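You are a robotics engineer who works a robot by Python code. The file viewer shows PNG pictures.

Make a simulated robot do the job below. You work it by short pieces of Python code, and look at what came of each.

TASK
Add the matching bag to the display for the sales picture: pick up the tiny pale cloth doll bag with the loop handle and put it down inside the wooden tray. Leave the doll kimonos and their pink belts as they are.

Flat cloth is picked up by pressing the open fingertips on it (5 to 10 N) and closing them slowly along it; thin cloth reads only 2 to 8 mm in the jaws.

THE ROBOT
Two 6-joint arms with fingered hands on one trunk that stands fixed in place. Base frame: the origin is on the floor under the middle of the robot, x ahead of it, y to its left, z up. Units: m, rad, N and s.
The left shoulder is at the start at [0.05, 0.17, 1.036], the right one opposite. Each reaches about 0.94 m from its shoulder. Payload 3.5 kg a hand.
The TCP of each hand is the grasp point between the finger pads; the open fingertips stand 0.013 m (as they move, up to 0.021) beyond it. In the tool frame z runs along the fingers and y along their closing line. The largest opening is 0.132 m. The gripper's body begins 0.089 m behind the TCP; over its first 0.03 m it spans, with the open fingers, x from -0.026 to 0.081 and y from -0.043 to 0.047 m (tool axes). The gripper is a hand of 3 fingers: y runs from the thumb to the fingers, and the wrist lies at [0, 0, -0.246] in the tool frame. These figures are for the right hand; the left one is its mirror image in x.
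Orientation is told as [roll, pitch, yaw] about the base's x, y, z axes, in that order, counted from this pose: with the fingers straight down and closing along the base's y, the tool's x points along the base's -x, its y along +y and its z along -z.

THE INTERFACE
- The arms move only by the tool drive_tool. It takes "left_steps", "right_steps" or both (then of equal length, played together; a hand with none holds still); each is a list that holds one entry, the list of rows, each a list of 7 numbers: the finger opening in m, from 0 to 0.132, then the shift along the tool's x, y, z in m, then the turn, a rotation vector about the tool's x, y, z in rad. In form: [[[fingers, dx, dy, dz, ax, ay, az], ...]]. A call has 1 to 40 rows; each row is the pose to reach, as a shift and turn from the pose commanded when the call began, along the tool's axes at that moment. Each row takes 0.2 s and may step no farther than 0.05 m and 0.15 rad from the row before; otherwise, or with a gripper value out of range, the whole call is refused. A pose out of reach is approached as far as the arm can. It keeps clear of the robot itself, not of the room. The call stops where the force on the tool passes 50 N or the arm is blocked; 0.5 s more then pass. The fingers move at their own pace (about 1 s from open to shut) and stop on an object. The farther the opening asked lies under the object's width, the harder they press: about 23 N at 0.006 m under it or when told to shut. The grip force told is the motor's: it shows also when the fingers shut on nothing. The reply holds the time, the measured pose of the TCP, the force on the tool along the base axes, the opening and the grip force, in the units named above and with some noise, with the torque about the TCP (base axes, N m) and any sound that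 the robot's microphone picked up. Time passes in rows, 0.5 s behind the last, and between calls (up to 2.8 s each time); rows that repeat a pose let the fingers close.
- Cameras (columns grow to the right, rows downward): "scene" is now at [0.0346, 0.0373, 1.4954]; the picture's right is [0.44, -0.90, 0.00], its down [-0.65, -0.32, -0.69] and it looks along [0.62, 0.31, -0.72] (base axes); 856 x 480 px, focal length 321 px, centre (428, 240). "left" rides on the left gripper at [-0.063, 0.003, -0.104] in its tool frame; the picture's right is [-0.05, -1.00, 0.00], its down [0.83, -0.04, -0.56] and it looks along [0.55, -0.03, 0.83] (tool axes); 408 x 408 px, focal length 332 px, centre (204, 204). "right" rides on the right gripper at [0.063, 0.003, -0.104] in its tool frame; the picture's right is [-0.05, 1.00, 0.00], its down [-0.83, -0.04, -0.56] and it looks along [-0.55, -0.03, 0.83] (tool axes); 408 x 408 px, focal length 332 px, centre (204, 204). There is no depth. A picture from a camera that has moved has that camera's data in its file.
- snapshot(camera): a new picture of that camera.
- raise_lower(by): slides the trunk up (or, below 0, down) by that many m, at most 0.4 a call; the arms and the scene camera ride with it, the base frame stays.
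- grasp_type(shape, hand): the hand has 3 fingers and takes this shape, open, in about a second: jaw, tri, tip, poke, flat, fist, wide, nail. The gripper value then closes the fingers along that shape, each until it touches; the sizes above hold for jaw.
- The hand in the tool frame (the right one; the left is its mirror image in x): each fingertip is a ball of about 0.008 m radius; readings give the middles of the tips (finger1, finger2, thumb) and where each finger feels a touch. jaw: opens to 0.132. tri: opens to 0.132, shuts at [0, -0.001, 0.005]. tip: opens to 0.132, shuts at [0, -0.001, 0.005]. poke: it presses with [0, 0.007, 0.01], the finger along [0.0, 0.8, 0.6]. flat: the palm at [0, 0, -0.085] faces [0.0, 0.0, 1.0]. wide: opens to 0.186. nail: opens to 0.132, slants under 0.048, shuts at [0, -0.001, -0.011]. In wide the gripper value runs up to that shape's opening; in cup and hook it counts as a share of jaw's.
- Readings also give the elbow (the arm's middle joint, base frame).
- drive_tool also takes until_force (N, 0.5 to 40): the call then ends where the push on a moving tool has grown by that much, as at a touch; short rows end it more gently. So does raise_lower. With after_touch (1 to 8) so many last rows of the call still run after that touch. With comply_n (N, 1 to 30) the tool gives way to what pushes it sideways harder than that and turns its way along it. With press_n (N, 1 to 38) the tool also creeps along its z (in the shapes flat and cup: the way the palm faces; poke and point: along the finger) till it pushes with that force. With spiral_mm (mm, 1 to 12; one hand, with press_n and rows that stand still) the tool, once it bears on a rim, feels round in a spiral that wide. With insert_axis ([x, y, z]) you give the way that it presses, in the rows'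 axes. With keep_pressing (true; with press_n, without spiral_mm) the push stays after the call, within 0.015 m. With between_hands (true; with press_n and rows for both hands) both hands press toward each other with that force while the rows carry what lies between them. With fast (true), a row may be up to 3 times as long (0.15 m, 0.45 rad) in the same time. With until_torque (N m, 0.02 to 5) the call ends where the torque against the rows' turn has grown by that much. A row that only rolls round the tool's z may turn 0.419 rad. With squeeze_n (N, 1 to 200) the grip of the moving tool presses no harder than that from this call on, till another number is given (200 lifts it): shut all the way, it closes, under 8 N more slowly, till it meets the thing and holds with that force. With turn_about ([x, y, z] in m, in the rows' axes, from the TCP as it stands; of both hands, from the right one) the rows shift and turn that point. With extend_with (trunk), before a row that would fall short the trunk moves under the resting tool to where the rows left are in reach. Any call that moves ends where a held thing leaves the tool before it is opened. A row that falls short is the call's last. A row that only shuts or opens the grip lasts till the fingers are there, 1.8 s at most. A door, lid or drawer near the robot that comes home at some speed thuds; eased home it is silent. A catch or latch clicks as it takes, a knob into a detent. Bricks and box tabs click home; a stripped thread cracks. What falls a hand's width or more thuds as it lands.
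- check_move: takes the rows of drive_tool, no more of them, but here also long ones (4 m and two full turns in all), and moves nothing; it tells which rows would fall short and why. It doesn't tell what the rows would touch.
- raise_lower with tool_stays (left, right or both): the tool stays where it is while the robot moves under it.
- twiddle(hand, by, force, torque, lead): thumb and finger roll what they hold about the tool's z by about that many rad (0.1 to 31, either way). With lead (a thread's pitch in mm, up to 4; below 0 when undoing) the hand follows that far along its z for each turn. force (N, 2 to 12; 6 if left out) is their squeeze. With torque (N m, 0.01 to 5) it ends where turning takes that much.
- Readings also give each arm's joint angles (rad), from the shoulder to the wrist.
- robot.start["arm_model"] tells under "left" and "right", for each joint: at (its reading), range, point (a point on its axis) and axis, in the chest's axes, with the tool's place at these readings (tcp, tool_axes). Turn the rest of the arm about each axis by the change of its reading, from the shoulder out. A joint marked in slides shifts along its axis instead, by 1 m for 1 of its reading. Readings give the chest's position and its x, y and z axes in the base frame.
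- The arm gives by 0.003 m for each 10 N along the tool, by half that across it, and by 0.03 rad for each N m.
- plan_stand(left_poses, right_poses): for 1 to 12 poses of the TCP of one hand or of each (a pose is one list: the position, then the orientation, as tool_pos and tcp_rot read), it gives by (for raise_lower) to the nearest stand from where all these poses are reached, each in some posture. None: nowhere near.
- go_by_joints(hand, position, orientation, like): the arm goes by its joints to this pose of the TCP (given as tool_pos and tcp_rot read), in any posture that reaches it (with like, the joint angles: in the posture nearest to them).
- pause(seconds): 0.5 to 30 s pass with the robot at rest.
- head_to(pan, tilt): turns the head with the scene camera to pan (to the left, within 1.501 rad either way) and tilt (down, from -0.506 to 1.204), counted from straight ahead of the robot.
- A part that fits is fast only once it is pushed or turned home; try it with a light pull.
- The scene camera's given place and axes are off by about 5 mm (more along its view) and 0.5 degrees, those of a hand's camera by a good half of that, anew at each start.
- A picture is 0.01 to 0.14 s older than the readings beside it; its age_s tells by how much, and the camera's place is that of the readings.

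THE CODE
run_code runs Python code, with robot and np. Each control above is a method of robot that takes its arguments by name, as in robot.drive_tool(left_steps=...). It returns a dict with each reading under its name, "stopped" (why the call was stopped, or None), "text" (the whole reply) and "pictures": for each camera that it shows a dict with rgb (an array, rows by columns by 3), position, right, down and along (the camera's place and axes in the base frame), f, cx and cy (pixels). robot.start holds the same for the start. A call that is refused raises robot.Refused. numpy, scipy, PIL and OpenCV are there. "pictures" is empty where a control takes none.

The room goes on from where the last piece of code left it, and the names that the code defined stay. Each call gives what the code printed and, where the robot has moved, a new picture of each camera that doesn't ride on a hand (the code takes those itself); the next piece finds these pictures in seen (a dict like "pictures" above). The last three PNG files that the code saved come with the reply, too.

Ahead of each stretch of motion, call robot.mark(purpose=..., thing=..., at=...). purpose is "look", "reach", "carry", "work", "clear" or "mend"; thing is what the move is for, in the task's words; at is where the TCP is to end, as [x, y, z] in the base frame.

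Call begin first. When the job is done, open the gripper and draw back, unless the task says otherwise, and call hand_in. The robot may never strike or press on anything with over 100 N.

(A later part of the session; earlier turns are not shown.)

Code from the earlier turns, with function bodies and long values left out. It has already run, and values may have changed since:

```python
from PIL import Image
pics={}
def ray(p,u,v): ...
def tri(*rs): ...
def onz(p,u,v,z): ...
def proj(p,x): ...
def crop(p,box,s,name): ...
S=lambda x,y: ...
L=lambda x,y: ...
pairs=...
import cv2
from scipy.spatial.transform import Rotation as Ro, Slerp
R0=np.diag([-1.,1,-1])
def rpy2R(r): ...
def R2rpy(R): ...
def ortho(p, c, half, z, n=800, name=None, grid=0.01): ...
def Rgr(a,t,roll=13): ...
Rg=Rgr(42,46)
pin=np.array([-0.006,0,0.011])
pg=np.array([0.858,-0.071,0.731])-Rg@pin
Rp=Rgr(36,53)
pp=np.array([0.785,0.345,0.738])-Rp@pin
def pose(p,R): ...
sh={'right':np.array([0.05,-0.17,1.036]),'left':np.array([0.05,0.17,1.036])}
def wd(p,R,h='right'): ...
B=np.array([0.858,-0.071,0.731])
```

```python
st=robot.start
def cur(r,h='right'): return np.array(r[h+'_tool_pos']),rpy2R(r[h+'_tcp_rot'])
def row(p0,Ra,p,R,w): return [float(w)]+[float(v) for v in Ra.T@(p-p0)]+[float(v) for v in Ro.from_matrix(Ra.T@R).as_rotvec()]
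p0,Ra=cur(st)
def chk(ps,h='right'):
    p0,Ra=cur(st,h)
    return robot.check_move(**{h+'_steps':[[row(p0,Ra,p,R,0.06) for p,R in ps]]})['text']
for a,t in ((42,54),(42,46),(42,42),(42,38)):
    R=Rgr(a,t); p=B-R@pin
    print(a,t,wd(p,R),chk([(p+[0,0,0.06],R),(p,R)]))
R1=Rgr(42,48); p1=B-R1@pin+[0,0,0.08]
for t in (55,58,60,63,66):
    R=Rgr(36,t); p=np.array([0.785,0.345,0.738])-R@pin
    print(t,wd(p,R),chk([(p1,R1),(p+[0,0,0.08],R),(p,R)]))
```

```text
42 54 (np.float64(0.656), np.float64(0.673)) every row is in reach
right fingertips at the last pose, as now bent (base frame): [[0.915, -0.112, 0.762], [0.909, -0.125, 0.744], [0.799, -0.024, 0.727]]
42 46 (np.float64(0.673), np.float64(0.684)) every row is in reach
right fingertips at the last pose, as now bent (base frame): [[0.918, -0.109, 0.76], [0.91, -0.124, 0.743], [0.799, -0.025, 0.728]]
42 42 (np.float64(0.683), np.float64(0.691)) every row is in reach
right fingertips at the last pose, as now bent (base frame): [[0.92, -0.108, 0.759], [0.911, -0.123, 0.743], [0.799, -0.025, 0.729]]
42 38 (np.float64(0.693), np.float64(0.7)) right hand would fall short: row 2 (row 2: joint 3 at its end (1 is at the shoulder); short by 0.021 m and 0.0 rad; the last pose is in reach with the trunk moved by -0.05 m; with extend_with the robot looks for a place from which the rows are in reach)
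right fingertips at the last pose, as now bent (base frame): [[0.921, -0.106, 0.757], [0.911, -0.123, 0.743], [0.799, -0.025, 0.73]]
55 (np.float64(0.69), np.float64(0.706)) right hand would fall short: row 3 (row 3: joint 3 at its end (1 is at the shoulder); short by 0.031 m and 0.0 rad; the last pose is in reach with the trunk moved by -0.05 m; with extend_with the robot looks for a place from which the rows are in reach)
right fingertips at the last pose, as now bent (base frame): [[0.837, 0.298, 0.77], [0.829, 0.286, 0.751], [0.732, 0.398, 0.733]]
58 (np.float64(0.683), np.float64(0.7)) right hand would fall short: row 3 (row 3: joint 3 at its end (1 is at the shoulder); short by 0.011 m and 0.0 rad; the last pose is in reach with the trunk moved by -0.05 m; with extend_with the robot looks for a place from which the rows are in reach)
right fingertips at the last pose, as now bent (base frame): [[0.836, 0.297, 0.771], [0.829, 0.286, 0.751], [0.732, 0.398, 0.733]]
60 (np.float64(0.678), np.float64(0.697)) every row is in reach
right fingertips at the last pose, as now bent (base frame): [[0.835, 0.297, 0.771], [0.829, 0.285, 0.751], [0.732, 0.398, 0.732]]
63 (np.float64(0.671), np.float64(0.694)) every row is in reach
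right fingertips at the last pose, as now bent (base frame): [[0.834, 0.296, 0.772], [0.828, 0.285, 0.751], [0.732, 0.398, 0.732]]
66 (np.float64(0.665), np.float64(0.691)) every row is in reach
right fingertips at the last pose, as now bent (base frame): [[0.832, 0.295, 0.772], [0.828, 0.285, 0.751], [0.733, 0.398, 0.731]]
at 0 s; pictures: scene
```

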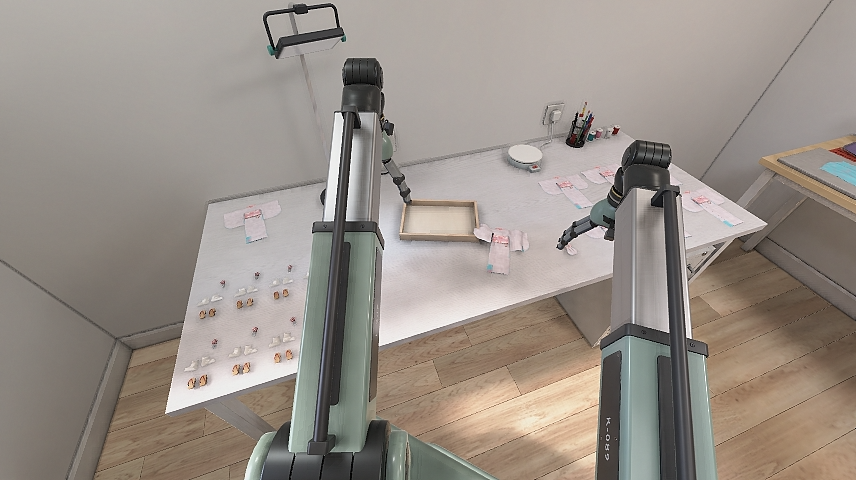

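```python
def prof(n):
    # smooth trapezoid speed profile
    s=(np.arange(n)+0.5)/n
    v=np.minimum(1,np.minimum(s,1-s)/0.25); v=np.sin(v*np.pi/2)
    return np.cumsum(v)/v.sum()
def line_rows(p0,Ra,p1,R1,w0,w1,n,arc=0):
    rv=Ro.from_matrix(Ra.T@R1).as_rotvec()
    return [row(p0,Ra,p0+(p1-p0)*s+np.array([0,0,arc*np.sin(np.pi*s)]),Ra@Ro.from_rotvec(rv*s).as_matrix(),w0+(w1-w0)*s) for s in prof(n)]
def steps(rows):
    a=np.array([[0]*7]+rows)
    R=Ro.from_rotvec(a[:,4:])
    return np.linalg.norm(np.diff(a[:,1:4],axis=0),axis=1).max().round(4),(R[:-1].inv()*R[1:]).magnitude().max().round(3)
def show(r):
    print('stopped',r['stopped'])
    for k in r:
        if k.startswith('right_') or k in('time_s','chest position'): print(' ',k,r[k])
Rg=Rgr(44,46,12)
ppre=B-Rg@pin+np.array([-0.015,-0.014,0.055])
robot.mark(purpose='reach',thing='tiny pale cloth doll bag with the loop handle',at=[float(v) for v in ppre])
r=robot.raise_lower(by=-0.10); show(r)
pics['r1']=robot.snapshot(camera='right')['pictures']['right']
p0,Ra=cur(r)
rows=line_rows(p0,Ra,ppre,Rg,0.132,0.062,20)
print(steps(rows))
c=robot.check_move(right_steps=[rows])['text'];print(c)
if c.startswith('every row') and steps(rows)[1]<0.15:
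    r=robot.drive_tool(right_steps=[rows]); show(r); print(r['text'])
    pics['r2']=robot.snapshot(camera='right')['pictures']['right']
    Image.fromarray(pics['r2']['rgb']).resize((816,816),Image.LANCZOS).save('b.png')
Image.fromarray(pics['r1']['rgb']).resize((816,816),Image.LANCZOS).save('a.png')
```

```text
stopped None
  time_s 1.8
  right_tool_pos [0.6603, -0.0888, 0.8385]
  right_tcp_rot [0.0, -0.001, 0.0]
  right_contact_force [0.0, 0.5, 0.2]
  right_ft_torque [-0.02, -0.03, -0.02]
  right_gripper_width 0.1317
  right_grip_force 0.1
  right_shape jaw
  right_fingertips [[0.0123, 0.0747, 0.0052], [-0.0126, 0.0737, 0.0045], [-0.0006, -0.0755, 0.0042]]
  right_joint angles [-0.131, 1.813, 0.0, 0.213, 0.0, -1.812, -1.44]
  right_elbow [0.5632, -0.101, 1.0621]
  chest position [0.0006, -0.0003, 0.9332]
(np.float64(0.0112), np.float64(0.137))
every row is in reach
right fingertips at the last pose, as now bent (base frame): [[0.903, -0.122, 0.814], [0.895, -0.137, 0.797], [0.782, -0.041, 0.784]]
stopped None
  time_s 6.9
  right_tool_pos [0.8381, -0.0871, 0.7979]
  right_tcp_rot [0.215, 0.783, -2.076]
  right_contact_force [0.4, -0.4, 0.4]
  right_ft_torque [-0.01, -0.03, -0.02]
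  right_gripper_width 0.0613
  right_grip_force 0.1
  right_shape jaw
  right_fingertips [[0.0125, 0.0386, 0.0053], [-0.0121, 0.0388, 0.0054], [0.0007, -0.0402, 0.0042]]
  right_joint angles [0.063, 1.623, 0.0, 0.243, 0.639, -1.105, 0.391]
  right_elbow [0.6124, -0.2075, 0.9654]
  chest position [0.0007, -0.0004, 0.9333]
time_s: 6.9
left_tool_pos: [0.5311, 0.4088, 0.9418]
left_tcp_rot: [-0.001, 0.001, 0.002]
left_contact_force: [0.1, 0.2, -0.9]
left_ft_torque: [-0.02, 0.03, -0.03]
left_gripper_width: 0.1318
left_grip_force: 0.0
left_shape: jaw
left_fingertips: [[-0.0118, 0.0739, 0.0054], [0.0119, 0.0741, 0.0056], [-0.0001, -0.0754, 0.0042]]
left_joint angles: [0.461, 2.014, 0.0, 0.175, 0.0, -2.014, 1.112]
left_elbow: [0.4485, 0.3688, 1.1484]
right_tool_pos: [0.8381, -0.0871, 0.7979]
right_tcp_rot: [0.215, 0.783, -2.076]
right_contact_force: [0.4, -0.4, 0.4]
right_ft_torque: [-0.01, -0.03, -0.02]
right_gripper_width: 0.0613
right_grip_force: 0.1
right_shape: jaw
right_fingertips: [[0.0125, 0.0386, 0.0053], [-0.0121, 0.0388, 0.0054], [0.0007, -0.0402, 0.0042]]
right_joint angles: [0.063, 1.623, 0.0, 0.243, 0.639, -1.105, 0.391]
right_elbow: [0.6124, -0.2075, 0.9654]
right joints allow a turn about the tool's z of: [2.618, -3.316]
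trunk travel left (down, up): [-0.421, 0.289]
chest position: [0.0007, -0.0004, 0.9333]
chest axes: [[1.0, 0.0, -0.0003], [0.0, 1.0, -0.0003], [0.0003, 0.0003, 1.0]]
head pan, tilt: [0.459, 0.805]
at 7 s; pictures: scene, b.png, a.png
```

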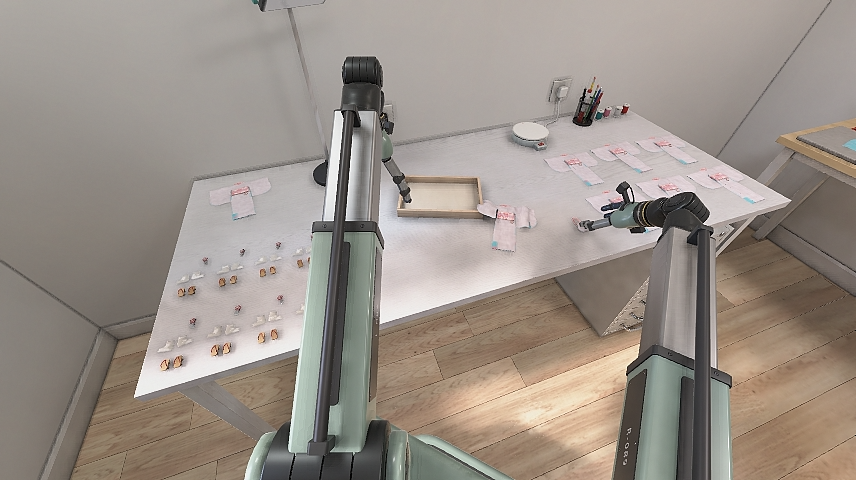

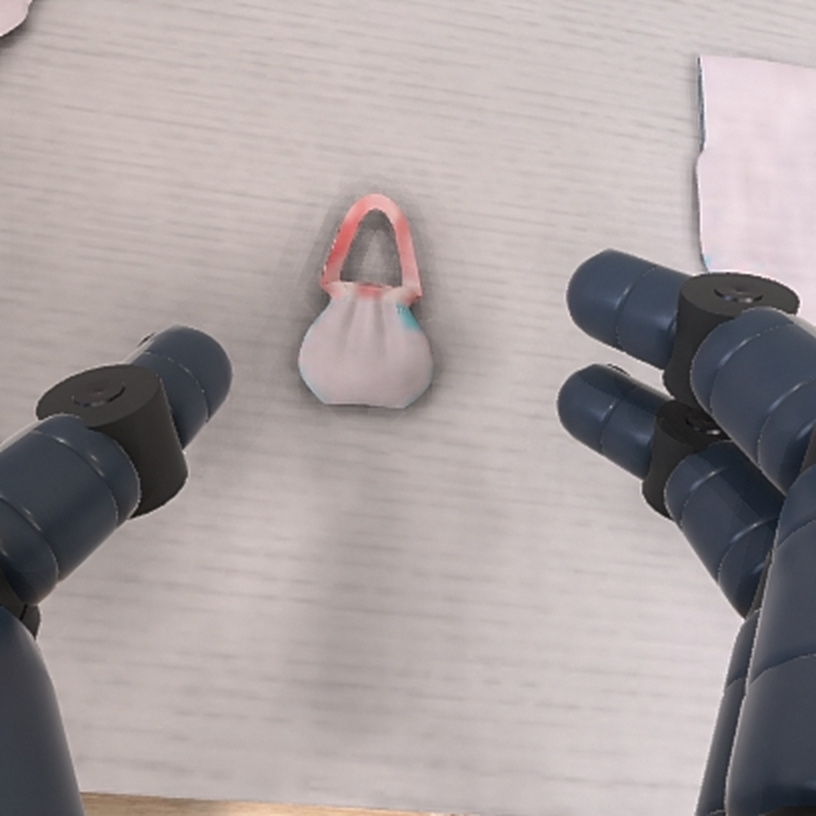

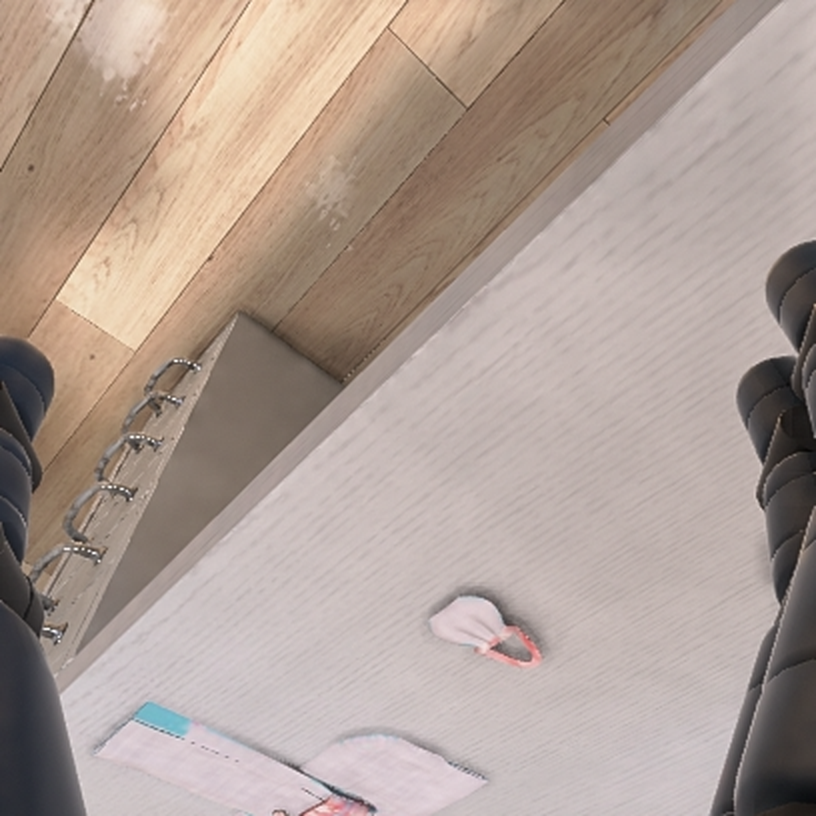

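```python
crop(pics['r2'],(130,85,240,215),8,'a.png')
crop(pics['r1'],(200,280,285,345),12,'b.png')
ims=[]
for z in (0.724,0.728,0.732):
    ims.append(np.concatenate([ortho(pics[k],(0.868,-0.06),0.04,z,n=400) for k in ('right','r1','r2')],1))
Image.fromarray(np.concatenate(ims,0)).save('c.png')
print({k:v for k,v in pics['r2'].items() if k!='rgb'})
```

```text
{'position': array([ 0.8074, -0.1037,  0.9136]), 'right': array([ 0.7646, -0.6344,  0.1138]), 'down': array([-0.6064, -0.768 , -0.206 ]), 'along': array([ 0.2181,  0.0886, -0.9719]), 'f': 332.4, 'cx': 204.0, 'cy': 204.0, 'age_s': 0.032}
at 7 s; pictures: a.png, b.png, c.png
```

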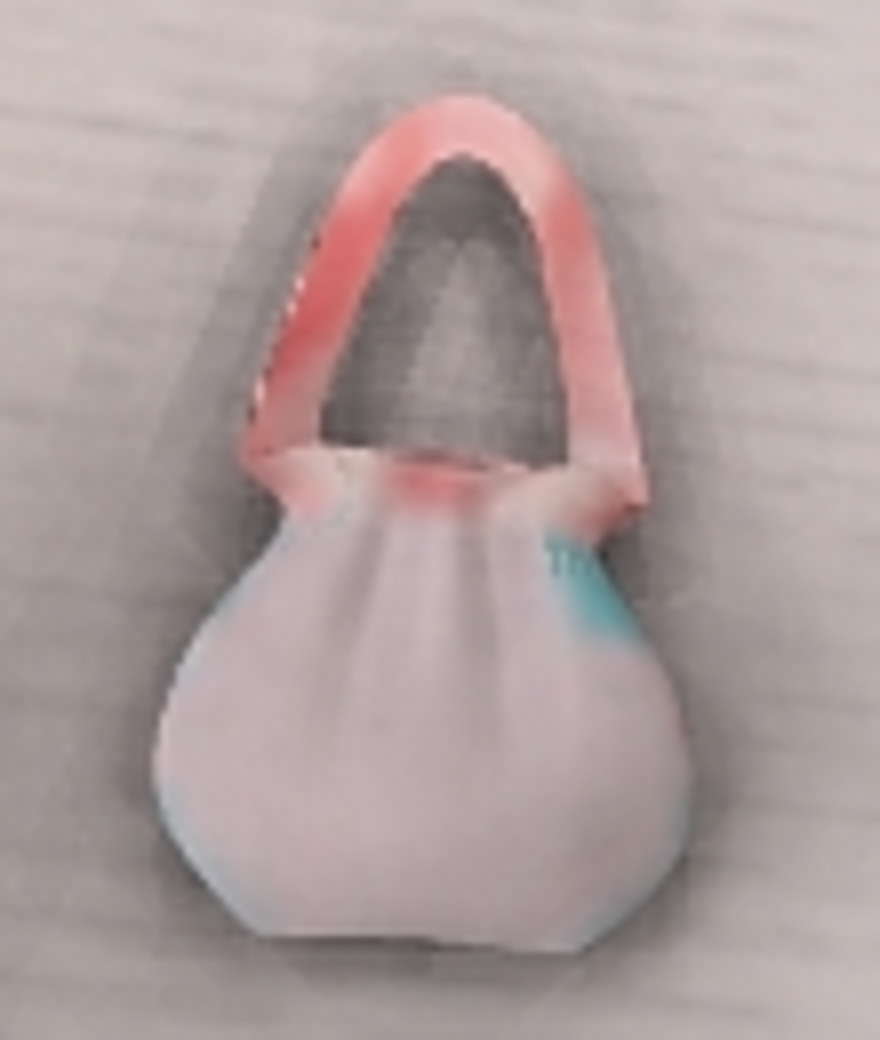

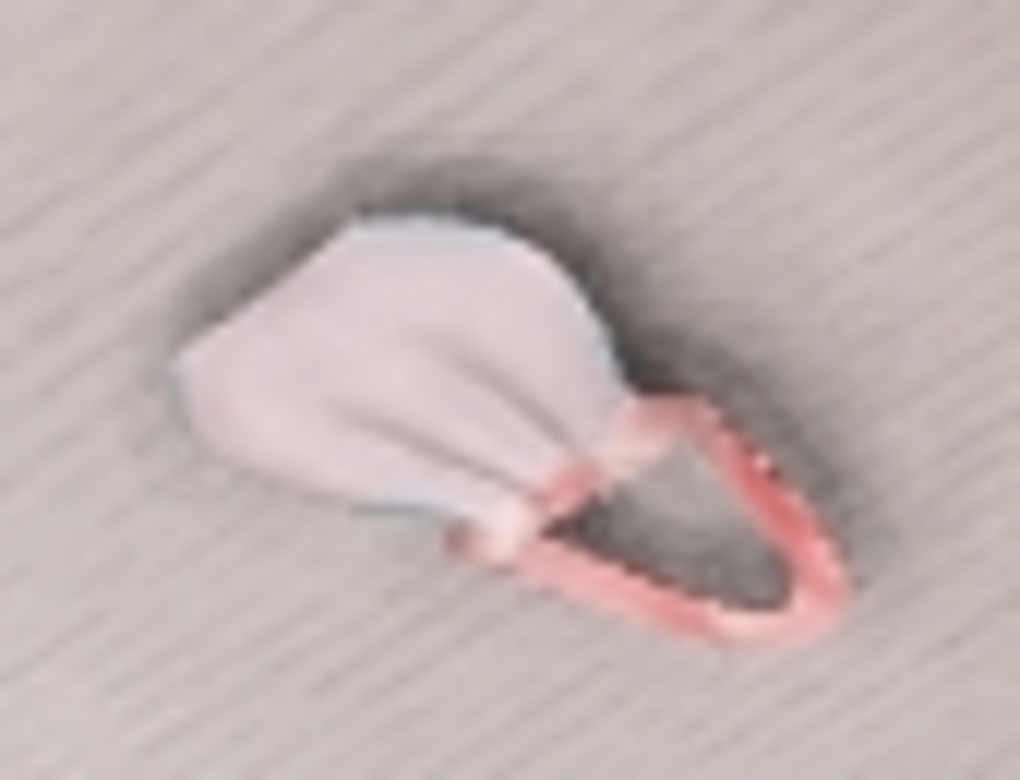

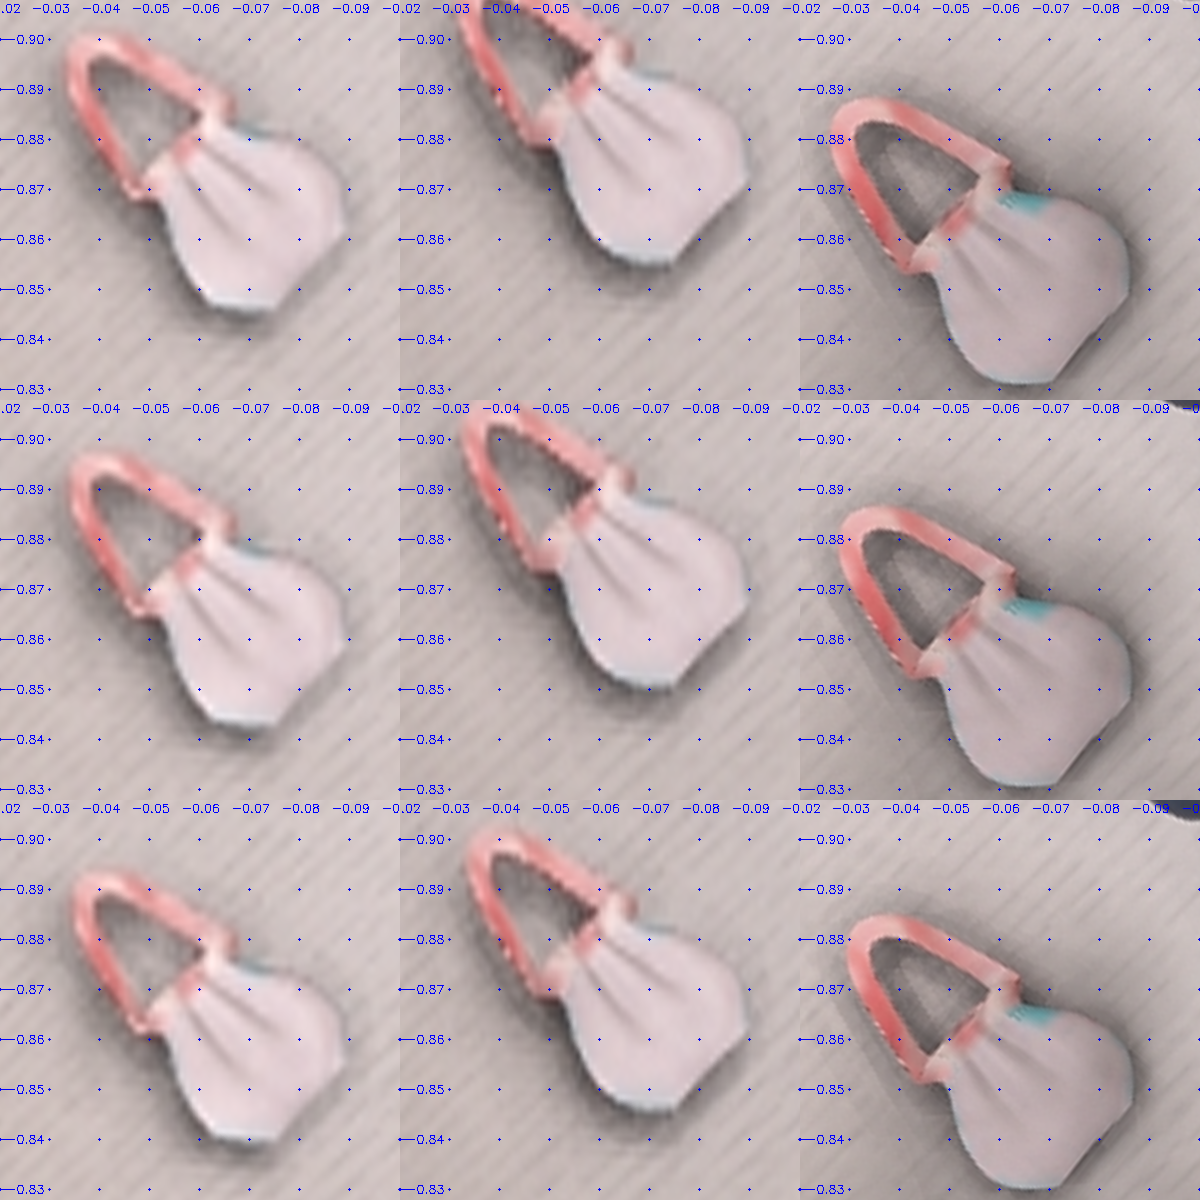

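```python
A0=lambda x,y:(194+x/12,210+y/12)
A1=lambda x,y:(200+x/12,280+y/12)
A2=lambda x,y:(130+x/8,85+y/8)
F={'botL':((350,228),(352,222),(258,934)),'botR':((222,360),(178,362),(578,950)),'neckL':((632,385),(700,397),(243,455)),'neckR':((435,530),(445,545),(648,503)),'inner tip':((700,572),(783,604),(465,155)),'red':((522,460),(565,490),(435,490))}
for n,(a,b,c) in F.items():
    ra,rb,rc=ray(pics['right'],*A0(*a)),ray(pics['r1'],*A1(*b)),ray(pics['r2'],*A2(*c))
    x,e=tri(ra,rb,rc);print(n,x.round(4),np.round(e,4),'| 01',tri(ra,rb)[0].round(4),'| 12',tri(rb,rc)[0].round(4))
def hp(im):
    g=cv2.cvtColor(im,cv2.COLOR_RGB2GRAY).astype('f4'); return cv2.GaussianBlur(g,(0,0),1)-cv2.GaussianBlur(g,(0,0),6)
for c,half in (((0.80,-0.03),0.035),((0.81,-0.10),0.025),((0.90,-0.10),0.025),((0.87,0.0),0.025)):
    out=[]
    for z in np.arange(0.715,0.76,0.001):
        g=[hp(ortho(pics[k],c,half,z,n=int(half*4000),grid=0)) for k in ('right','r1','r2')]
        cc=lambda a,b:np.corrcoef(a.ravel(),b.ravel())[0,1]
        out.append((z,cc(g[0],g[1]),cc(g[1],g[2]),cc(g[0],g[2])))
    out=np.array(out);print(c,[(out[out[:,i].argmax(),0].round(3),out[:,i].max().round(2)) for i in (1,2,3)])
```

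```text
botL [ 0.8285 -0.0753  0.747 ] [0.0006 0.0004 0.001 ] | 01 [ 0.8276 -0.0759  0.7478] | 12 [ 0.8286 -0.0751  0.7471]
botR [ 0.8442 -0.0884  0.7465] [0.0001 0.0005 0.0006] | 01 [ 0.844  -0.0887  0.7466] | 12 [ 0.8442 -0.0884  0.7465]
neckL [ 0.8474 -0.0494  0.7488] [0.0001 0.0006 0.0005] | 01 [ 0.8476 -0.0496  0.7485] | 12 [ 0.8474 -0.0495  0.7489]
neckR [ 0.8673 -0.068   0.7465] [0.0002 0.0008 0.001 ] | 01 [ 0.8671 -0.0685  0.7465] | 12 [ 0.8674 -0.068   0.7466]
inner tip [ 0.8722 -0.0419  0.7491] [0.0005 0.0006 0.0009] | 01 [ 0.8706 -0.0425  0.7502] | 12 [ 0.8723 -0.0419  0.7494]
red [ 0.8552 -0.0596  0.7506] [0.0005 0.0004 0.0008] | 01 [ 0.8535 -0.0602  0.7519] | 12 [ 0.8553 -0.0595  0.7508]
(0.8, -0.03) [(np.float64(0.753), np.float64(0.71)), (np.float64(0.749), np.float64(0.12)), (np.float64(0.749), np.float64(0.1))]
(0.81, -0.1) [(np.float64(0.746), np.float64(0.87)), (np.float64(0.742), np.float64(0.64)), (np.float64(0.74), np.float64(0.73))]
(0.9, -0.1) [(np.float64(0.743), np.float64(0.91)), (np.float64(0.741), np.float64(0.05)), (np.float64(0.739), np.float64(0.07))]
(0.87, 0.0) [(np.float64(0.743), np.float64(0.85)), (np.float64(0.742), np.float64(0.77)), (np.float64(0.742), np.float64(0.81))]
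at 7 s; pictures: none, as the robot has not moved
```

```python
p0,Ra=cur(r)
im=np.array(Image.fromarray(pics['r2']['rgb']).resize((1224,1224),Image.BICUBIC))
for t in r['right_fingertips']:
    x=p0+Ra@np.array(t); u=proj(pics['r2'],x)*3; d=(x-pics['r2']['position'])@pics['r2']['along']
    cv2.circle(im,(int(u[0]),int(u[1])),int(3*332.4*0.008/d),(0,255,0),1); print(x.round(4))
Image.fromarray(im).save('a.png')
wl=onz(pics['r2'],*A2(155,765),0.747); wr=onz(pics['r2'],*A2(692,785),0.747)
print(wl,wr,(wl+wr)/2,np.linalg.norm(wl-wr),np.degrees(np.arctan2(*(wl-wr)[[1,0]]))-90)
for n,q in dict(botL=(258,934),botR=(578,950),neckL=(243,455),neckR=(648,503),tip=(465,95)).items(): print(n,onz(pics['r2'],*A2(*q),0.747).round(4))
ortho(pics['r2'],(0.85,-0.065),0.04,0.747,name='b.png')
```

```text
[ 0.8753 -0.1     0.8089]
[ 0.8671 -0.1154  0.7915]
[ 0.8091 -0.0603  0.7894]
[ 0.83045714 -0.06156653  0.747     ] [ 0.85712354 -0.08398508  0.747     ] [ 0.84379034 -0.0727758   0.747     ] 0.034838030078002215 49.946096895477524
botL [ 0.8287 -0.0744  0.747 ]
botR [ 0.8442 -0.0878  0.747 ]
neckL [ 0.848  -0.0483  0.747 ]
neckR [ 0.8674 -0.0672  0.747 ]
tip [ 0.8764 -0.0367  0.747 ]
at 7 s; pictures: a.png, b.png
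```

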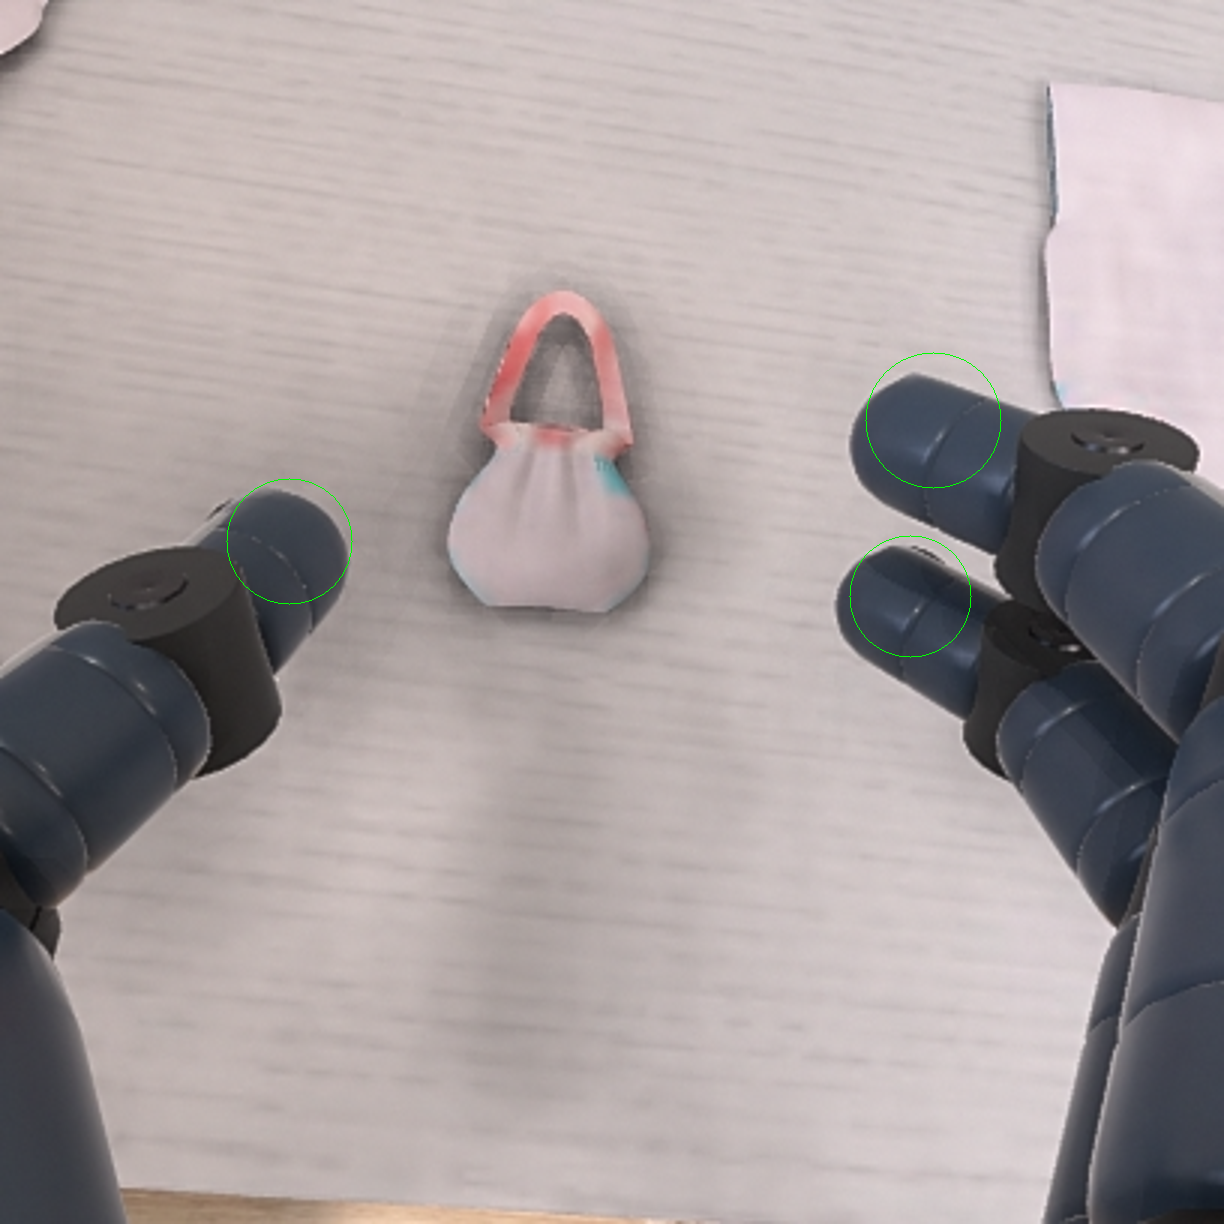

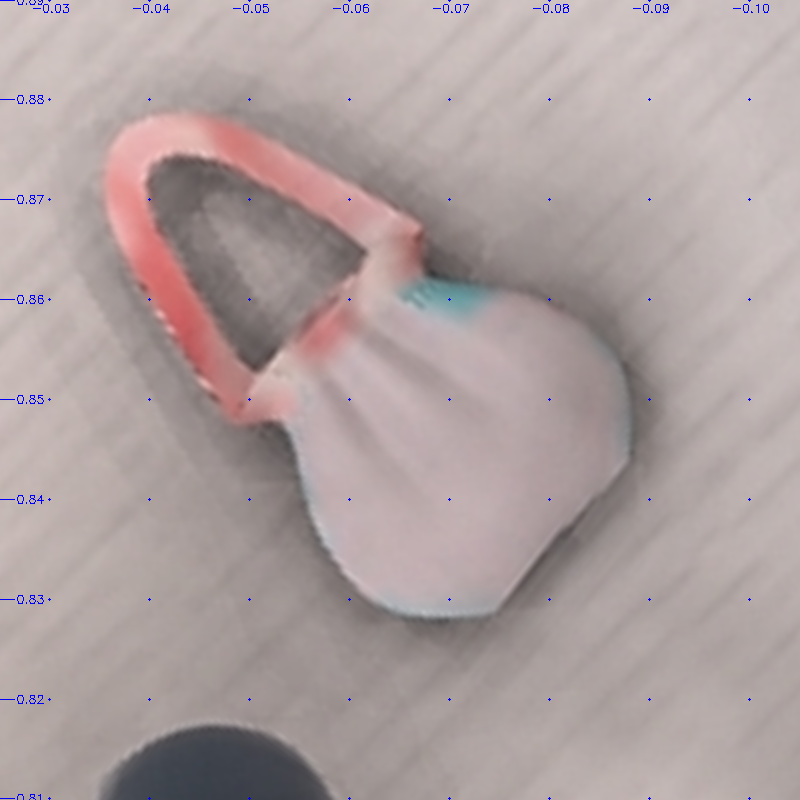

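```python
pin=np.array([-0.0058,-0.0005,0.0047])
Rg=Rgr(47,45,14.5)
print('level check',Rg@np.array([-0.0127,0.0495,0.001]),Rg@np.array([-0.0127,0.062,0.001]))
C=np.array([0.8453,-0.0712,0.750])
p0,Ra=cur(r)
pa=C+[0,0,0.008]-Rg@pin
rows=[]
rv=Ro.from_matrix(Ra.T@Rg).as_rotvec()
for k in range(1,9):
    s=k/8; sx=min(1,np.sin(min(1,s*1.25)*np.pi/2))
    p=p0+(pa-p0)*np.array([sx,sx,s])
    rows.append(row(p0,Ra,p,Ra@Ro.from_rotvec(rv*sx).as_matrix(),0.061+(0.047-0.061)*sx))
for k in range(1,10):
    rows.append(row(p0,Ra,pa-[0,0,0.0014*k],Rg,0.047))
print(steps(rows),robot.check_move(right_steps=[rows])['text'])
robot.mark(purpose='reach',thing='tiny pale cloth doll bag with the loop handle',at=[float(v) for v in C-Rg@pin])
r=robot.drive_tool(right_steps=[rows],until_force=2.5); show(r)
p0,Ra=cur(r)
for t in r['right_fingertips']: print((p0+Ra@np.array(t)).round(4))
pics['r3']=robot.snapshot(camera='right')['pictures']['right']
Image.fromarray(pics['r3']['rgb']).resize((1020,1020),Image.LANCZOS).save('a.png')
```

```text
level check [ 0.03790413 -0.03428426 -0.00063757] [ 0.04826417 -0.04091916  0.00157549]
(np.float64(0.0061), np.float64(0.022)) every row is in reach
right fingertips at the last pose, as now bent (base frame): [[0.883, -0.08, 0.764], [0.876, -0.096, 0.748], [0.814, -0.047, 0.743]]
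stopped stopped in row 16 (right hand): the force on the tool changed by as much as was asked; the commanded pose now lies on the row's line, as far along as the tool got
  time_s 10.6
  right_tool_pos [0.8462, -0.0706, 0.7588]
  right_tcp_rot [0.242, 0.757, -1.968]
  right_contact_force [-0.3, -0.4, 2.0]
  right_ft_torque [0.02, 0.02, -0.02]
  right_gripper_width 0.0466
  right_grip_force 0.1
  right_shape jaw
  right_fingertips [[0.012, 0.0318, 0.0051], [-0.0119, 0.0315, 0.0053], [-0.0003, -0.0319, 0.0041]]
  right_touch [None, None, [-0.0046, -0.0367, 0.0141]]
  right_joint angles [0.042, 1.573, 0.0, 0.258, 0.653, -1.1, 0.29]
  right_elbow [0.6275, -0.1962, 0.9367]
  chest position [0.0006, -0.0004, 0.9333]
[ 0.8785 -0.0767  0.769 ]
[ 0.8716 -0.0924  0.7524]
[ 0.8216 -0.0518  0.7501]
at 11 s; pictures: scene, a.png
```

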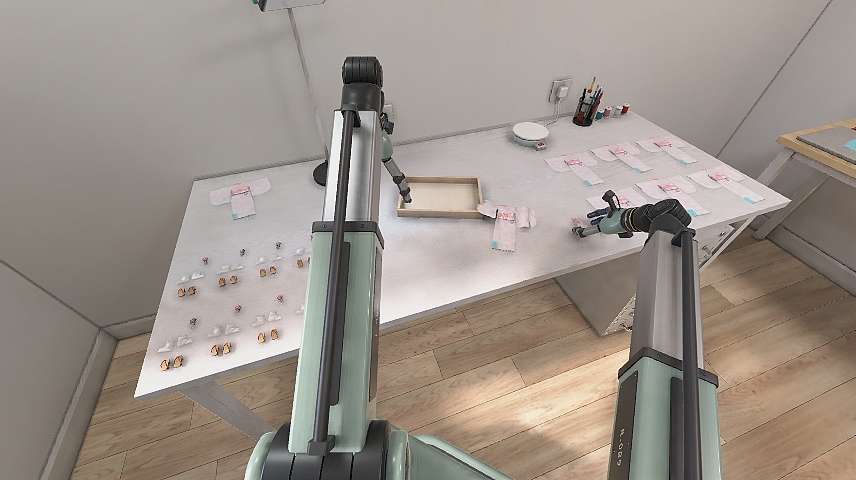

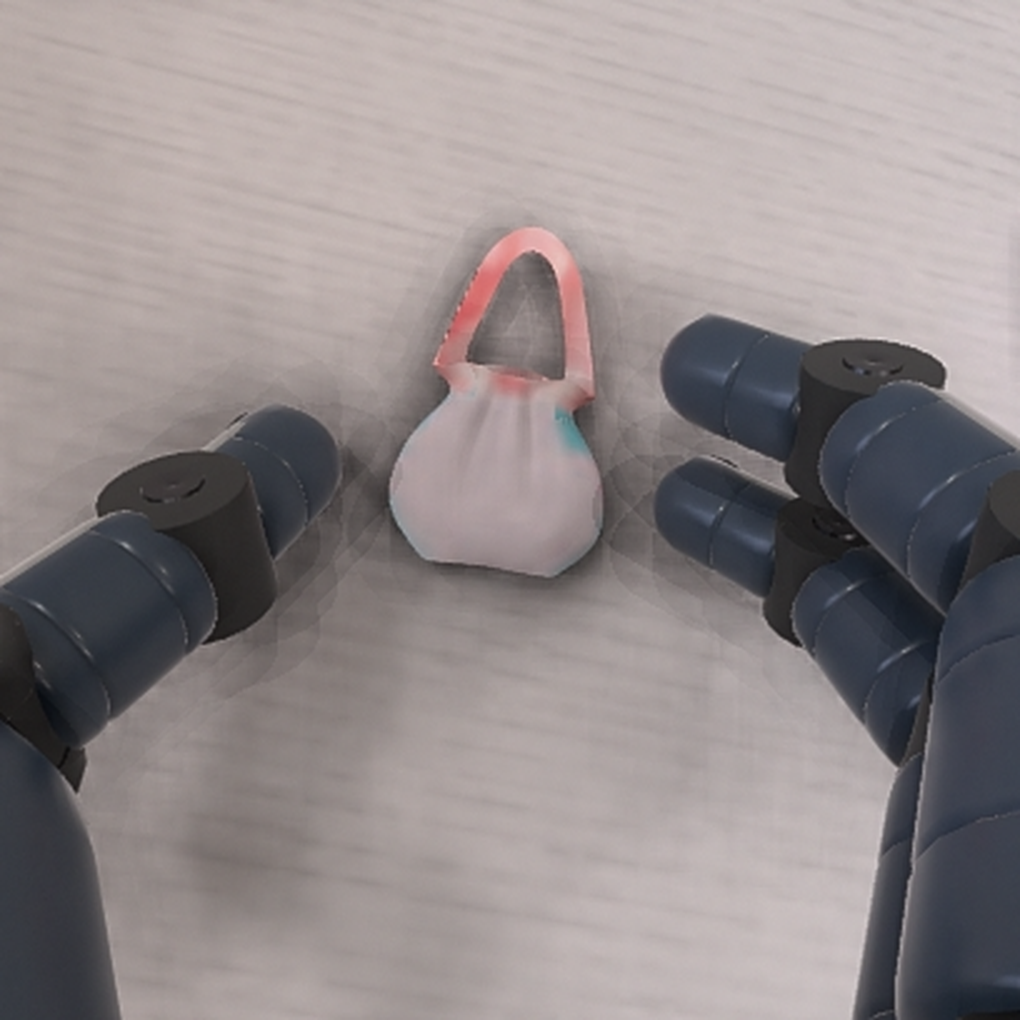

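```python
p0,Ra=cur(r)
print('touch point',p0+Ra@np.array(r['right_touch'][2]))
robot.mark(purpose='reach',thing='tiny pale cloth doll bag with the loop handle',at=[float(v) for v in p0-[0,0,0.001]])
rows=[row(p0,Ra,p0-[0,0,0.0005],Ra,0.040),row(p0,Ra,p0-[0,0,0.001],Ra,0.034),row(p0,Ra,p0-[0,0,0.001],Ra,0.0),row(p0,Ra,p0-[0,0,0.001],Ra,0.0)]
r=robot.drive_tool(right_steps=[rows],squeeze_n=6); show(r)
p0,Ra=cur(r)
for t in r['right_fingertips']: print((p0+Ra@np.array(t)).round(4))
for t in r.get('right_touch',[]): print('touch',None if t is None else (p0+Ra@np.array(t)).round(4))
pics['r4']=robot.snapshot(camera='right')['pictures']['right']
Image.fromarray(pics['r4']['rgb']).resize((1020,1020),Image.LANCZOS).save('a.png')
```

```text
touch point [ 0.82113896 -0.04696848  0.7392973 ]
stopped None
  time_s 13.2
  right_tool_pos [0.8452, -0.0716, 0.7611]
  right_tcp_rot [0.246, 0.75, -1.968]
  right_contact_force [2.7, -1.5, 4.7]
  right_mean force [1.04, -0.44, 2.47]
  right_ft_torque [-0.1, -0.07, 0.0]
  right_gripper_width 0.0002
  right_grip_force 2.4
  right_shape jaw
  right_fingertips [[0.0115, 0.0036, 0.0062], [-0.0118, 0.007, 0.0069], [-0.0004, -0.005, 0.0038]]
  right_touch [None, [-0.0163, 0.006, 0.0162], None]
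  right_joint angles [0.042, 1.574, 0.0, 0.257, 0.648, -1.096, 0.291]
  right_elbow [0.6298, -0.1906, 0.9332]
  chest position [0.0004, -0.0004, 0.9334]
[ 0.8544 -0.0625  0.7652]
[ 0.851  -0.0797  0.7494]
[ 0.8428 -0.0673  0.7572]
touch None
touch [ 0.8533 -0.0774  0.7396]
touch None
at 13 s; pictures: scene, a.png
```

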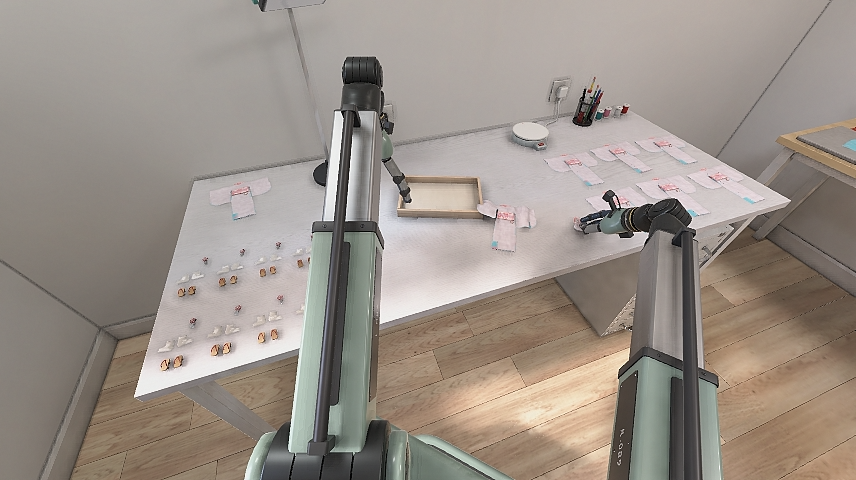

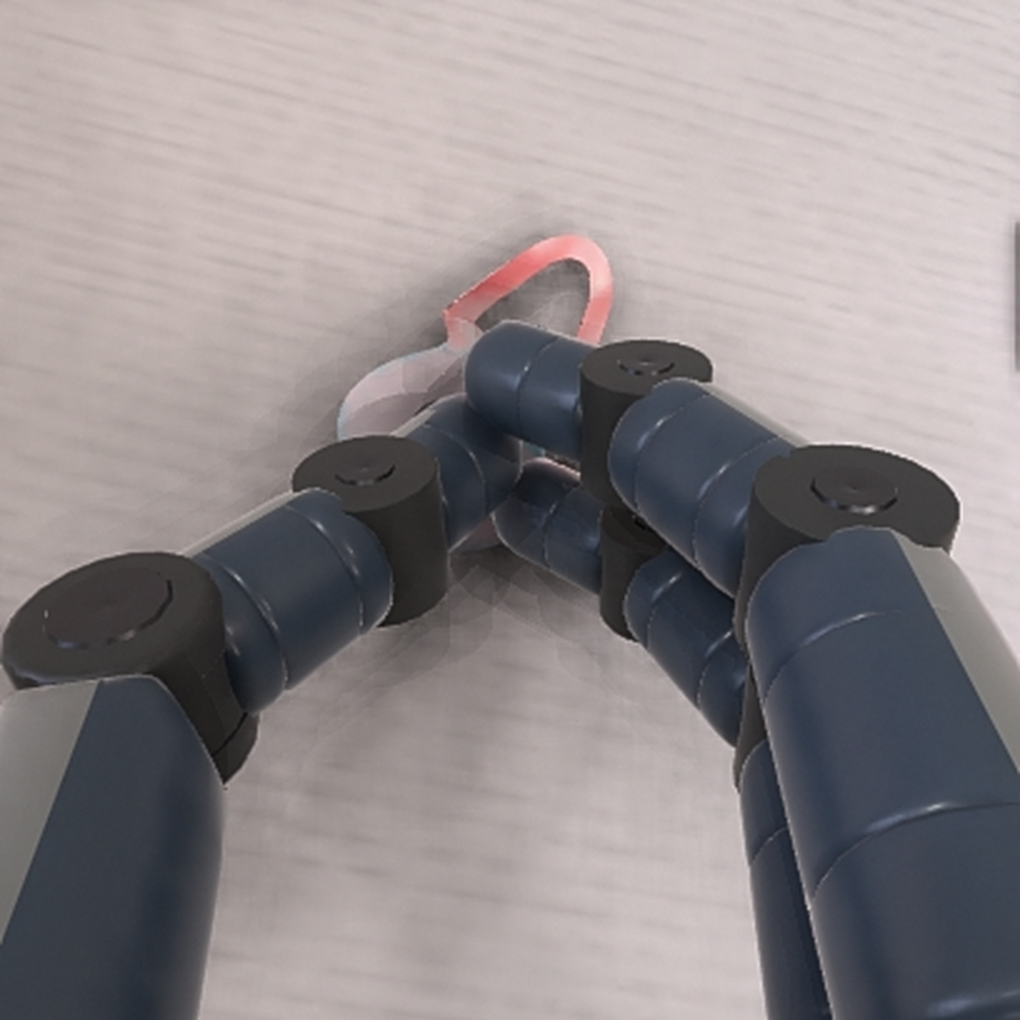

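```python
crop(pics['r4'],(120,80,270,240),7,'a.png')
crop(pics['r3'],(120,80,270,240),7,'b.png')
G=lambda x,y:(x/2.5,y/2.5)
for n,q in dict(neckL=(445,313),tip=(592,240),wl=(337,425)).items(): print(n,onz(pics['r4'],*G(*q),0.7445).round(4))
for n,q in dict(neckL=(434,364),tip=(535,227),wl=(392,490)).items(): print(n,onz(pics['r3'],*G(*q),0.7445).round(4))
A3=lambda x,y:(x/2.5,y/2.5)
F3={'botL':((258,934),(428,560)),'botR':((578,950),(551,577)),'neckL':((243,455),(434,364)),'neckR':((648,503),(594,398)),'inner tip':((465,155),(533,251)),'red':((435,490),(508,384))}
for n,(c,d) in F3.items():
    print(n,tri(ray(pics['r2'],*A2(*c)),ray(pics['r3'],*A3(*d)),ray(pics['r1'],*A1(*F[n][1])))[0].round(4))
```

```text
neckL [ 0.8541 -0.0419  0.7445]
tip [ 0.8845 -0.044   0.7445]
wl [ 0.828  -0.049   0.7445]
neckL [ 0.8487 -0.0461  0.7445]
tip [ 0.878  -0.0341  0.7445]
wl [ 0.831  -0.0606  0.7445]
botL [ 0.829  -0.0745  0.7467]
botR [ 0.8443 -0.0878  0.7463]
neckL [ 0.8474 -0.0488  0.7491]
neckR [ 0.8677 -0.0672  0.7464]
inner tip [ 0.8724 -0.0412  0.7497]
red [ 0.8553 -0.0587  0.751 ]
at 13 s; pictures: a.png, b.png
```

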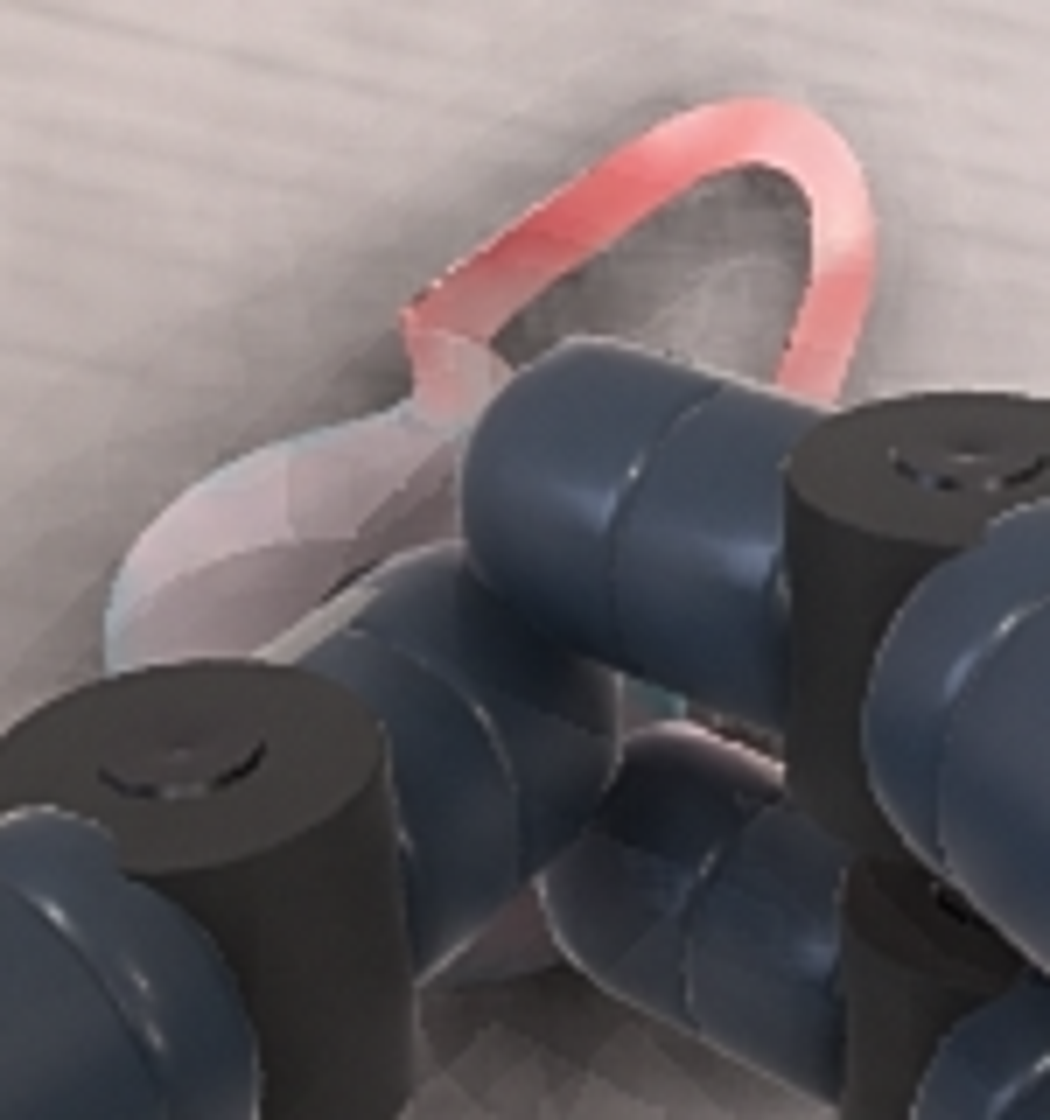

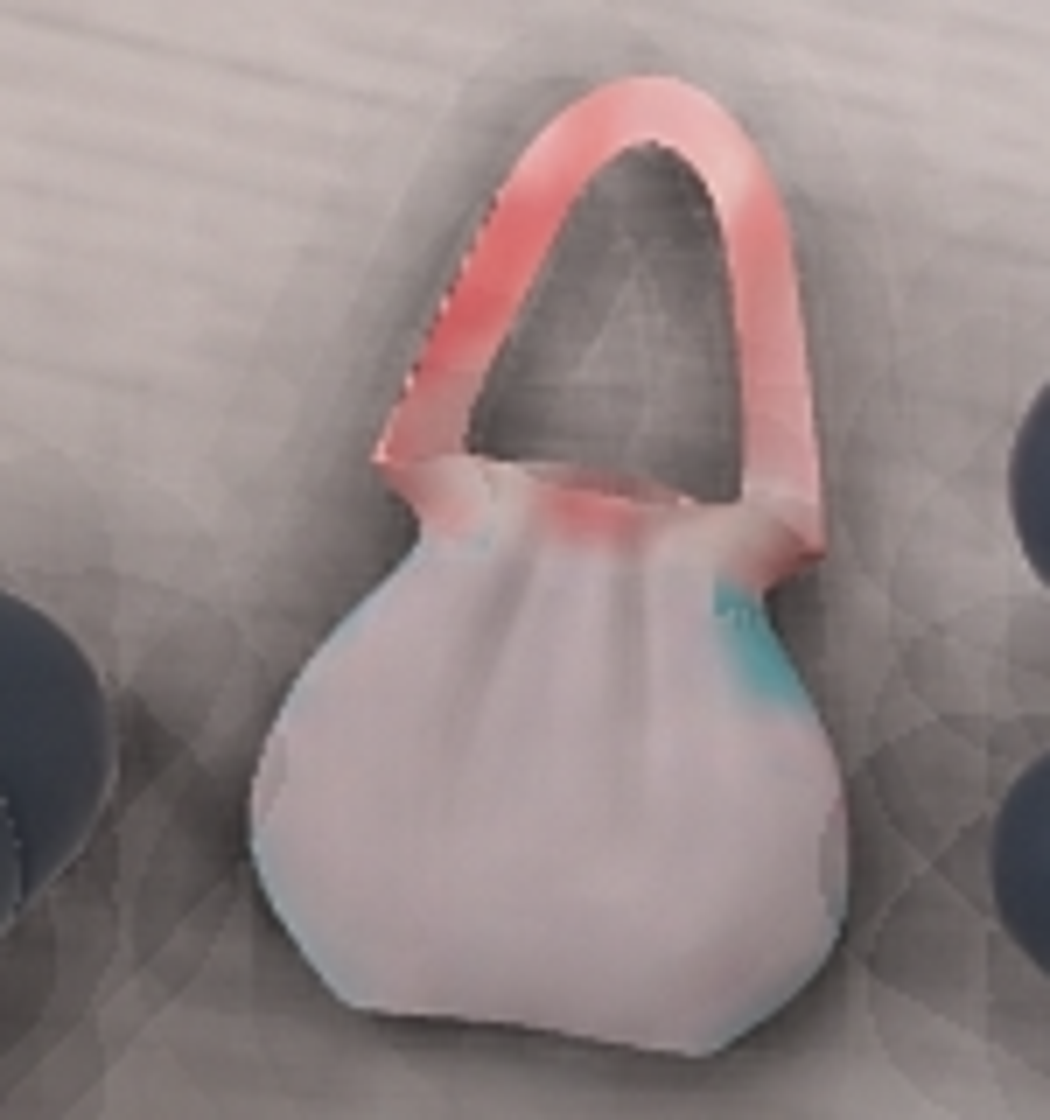

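```python
p0,Ra=cur(r)
Rn=Rgr(21,33,10)
ph=np.array([0.846,-0.064,0.797])
rv=Ro.from_matrix(Ra.T@Rn).as_rotvec()
rows=[row(p0,Ra,p0+[0,0,0.004],Ra,0.0),row(p0,Ra,p0+[0,0,0.011],Ra,0.0)]
pa=p0+[0,0,0.011]
for k,s in enumerate(prof(6)):
    sz=np.sin((k+1)/6*np.pi/2)
    rows.append(row(p0,Ra,pa+(ph-pa)*np.array([s,s,sz]),Ra@Ro.from_rotvec(rv*s).as_matrix(),0.10*s))
c=robot.check_move(right_steps=[rows])['text'];print(steps(rows),c)
robot.mark(purpose='mend',thing='tiny pale cloth doll bag with the loop handle',at=[float(v) for v in ph])
if c.startswith('every row'):
    r=robot.drive_tool(right_steps=[rows]); show(r)
    r=robot.grasp_type(shape='nail',hand='right'); show(r)
    pics['r5']=robot.snapshot(camera='right')['pictures']['right']
    Image.fromarray(pics['r5']['rgb']).resize((1020,1020),Image.LANCZOS).save('a.png')
    ortho(pics['r5'],(0.855,-0.06),0.04,0.7465,name='b.png')
```

```text
(np.float64(0.007), np.float64(0.112)) every row is in reach
right fingertips at the last pose, as now bent (base frame): [[0.859, -0.058, 0.796], [0.843, -0.071, 0.783], [0.846, -0.059, 0.791]]
stopped None
  time_s 17.6
  right_tool_pos [0.8469, -0.0621, 0.795]
  right_tcp_rot [0.104, 0.566, -2.571]
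  right_contact_force [0.0, -0.2, -0.2]
  right_ft_torque [0.02, -0.01, -0.01]
  right_gripper_width 0.0937
  right_grip_force 0.1
  right_shape jaw
  right_fingertips [[0.0117, 0.0571, 0.0057], [-0.0121, 0.057, 0.0052], [0.0002, -0.059, 0.0028]]
  right_joint angles [-0.086, 1.672, 0.0, 0.257, 0.176, -1.121, 1.084]
  right_elbow [0.6224, -0.1211, 0.9928]
  chest position [0.0007, -0.0003, 0.9333]
stopped None
  time_s 18.6
  right_tool_pos [0.8469, -0.0621, 0.7949]
  right_tcp_rot [0.104, 0.566, -2.57]
  right_contact_force [0.4, -0.6, 0.1]
  right_ft_torque [-0.02, 0.01, -0.01]
  right_gripper_width 0.1311
  right_grip_force 0.1
  right_shape nail
  right_fingertips [[0.0117, 0.0738, 0.0059], [-0.012, 0.0739, 0.0052], [0.0001, -0.0739, 0.0043]]
  right_joint angles [-0.086, 1.672, 0.0, 0.257, 0.176, -1.121, 1.084]
  right_elbow [0.6224, -0.1211, 0.9928]
  chest position [0.0007, -0.0003, 0.9333]
at 19 s; pictures: scene, a.png, b.png
```

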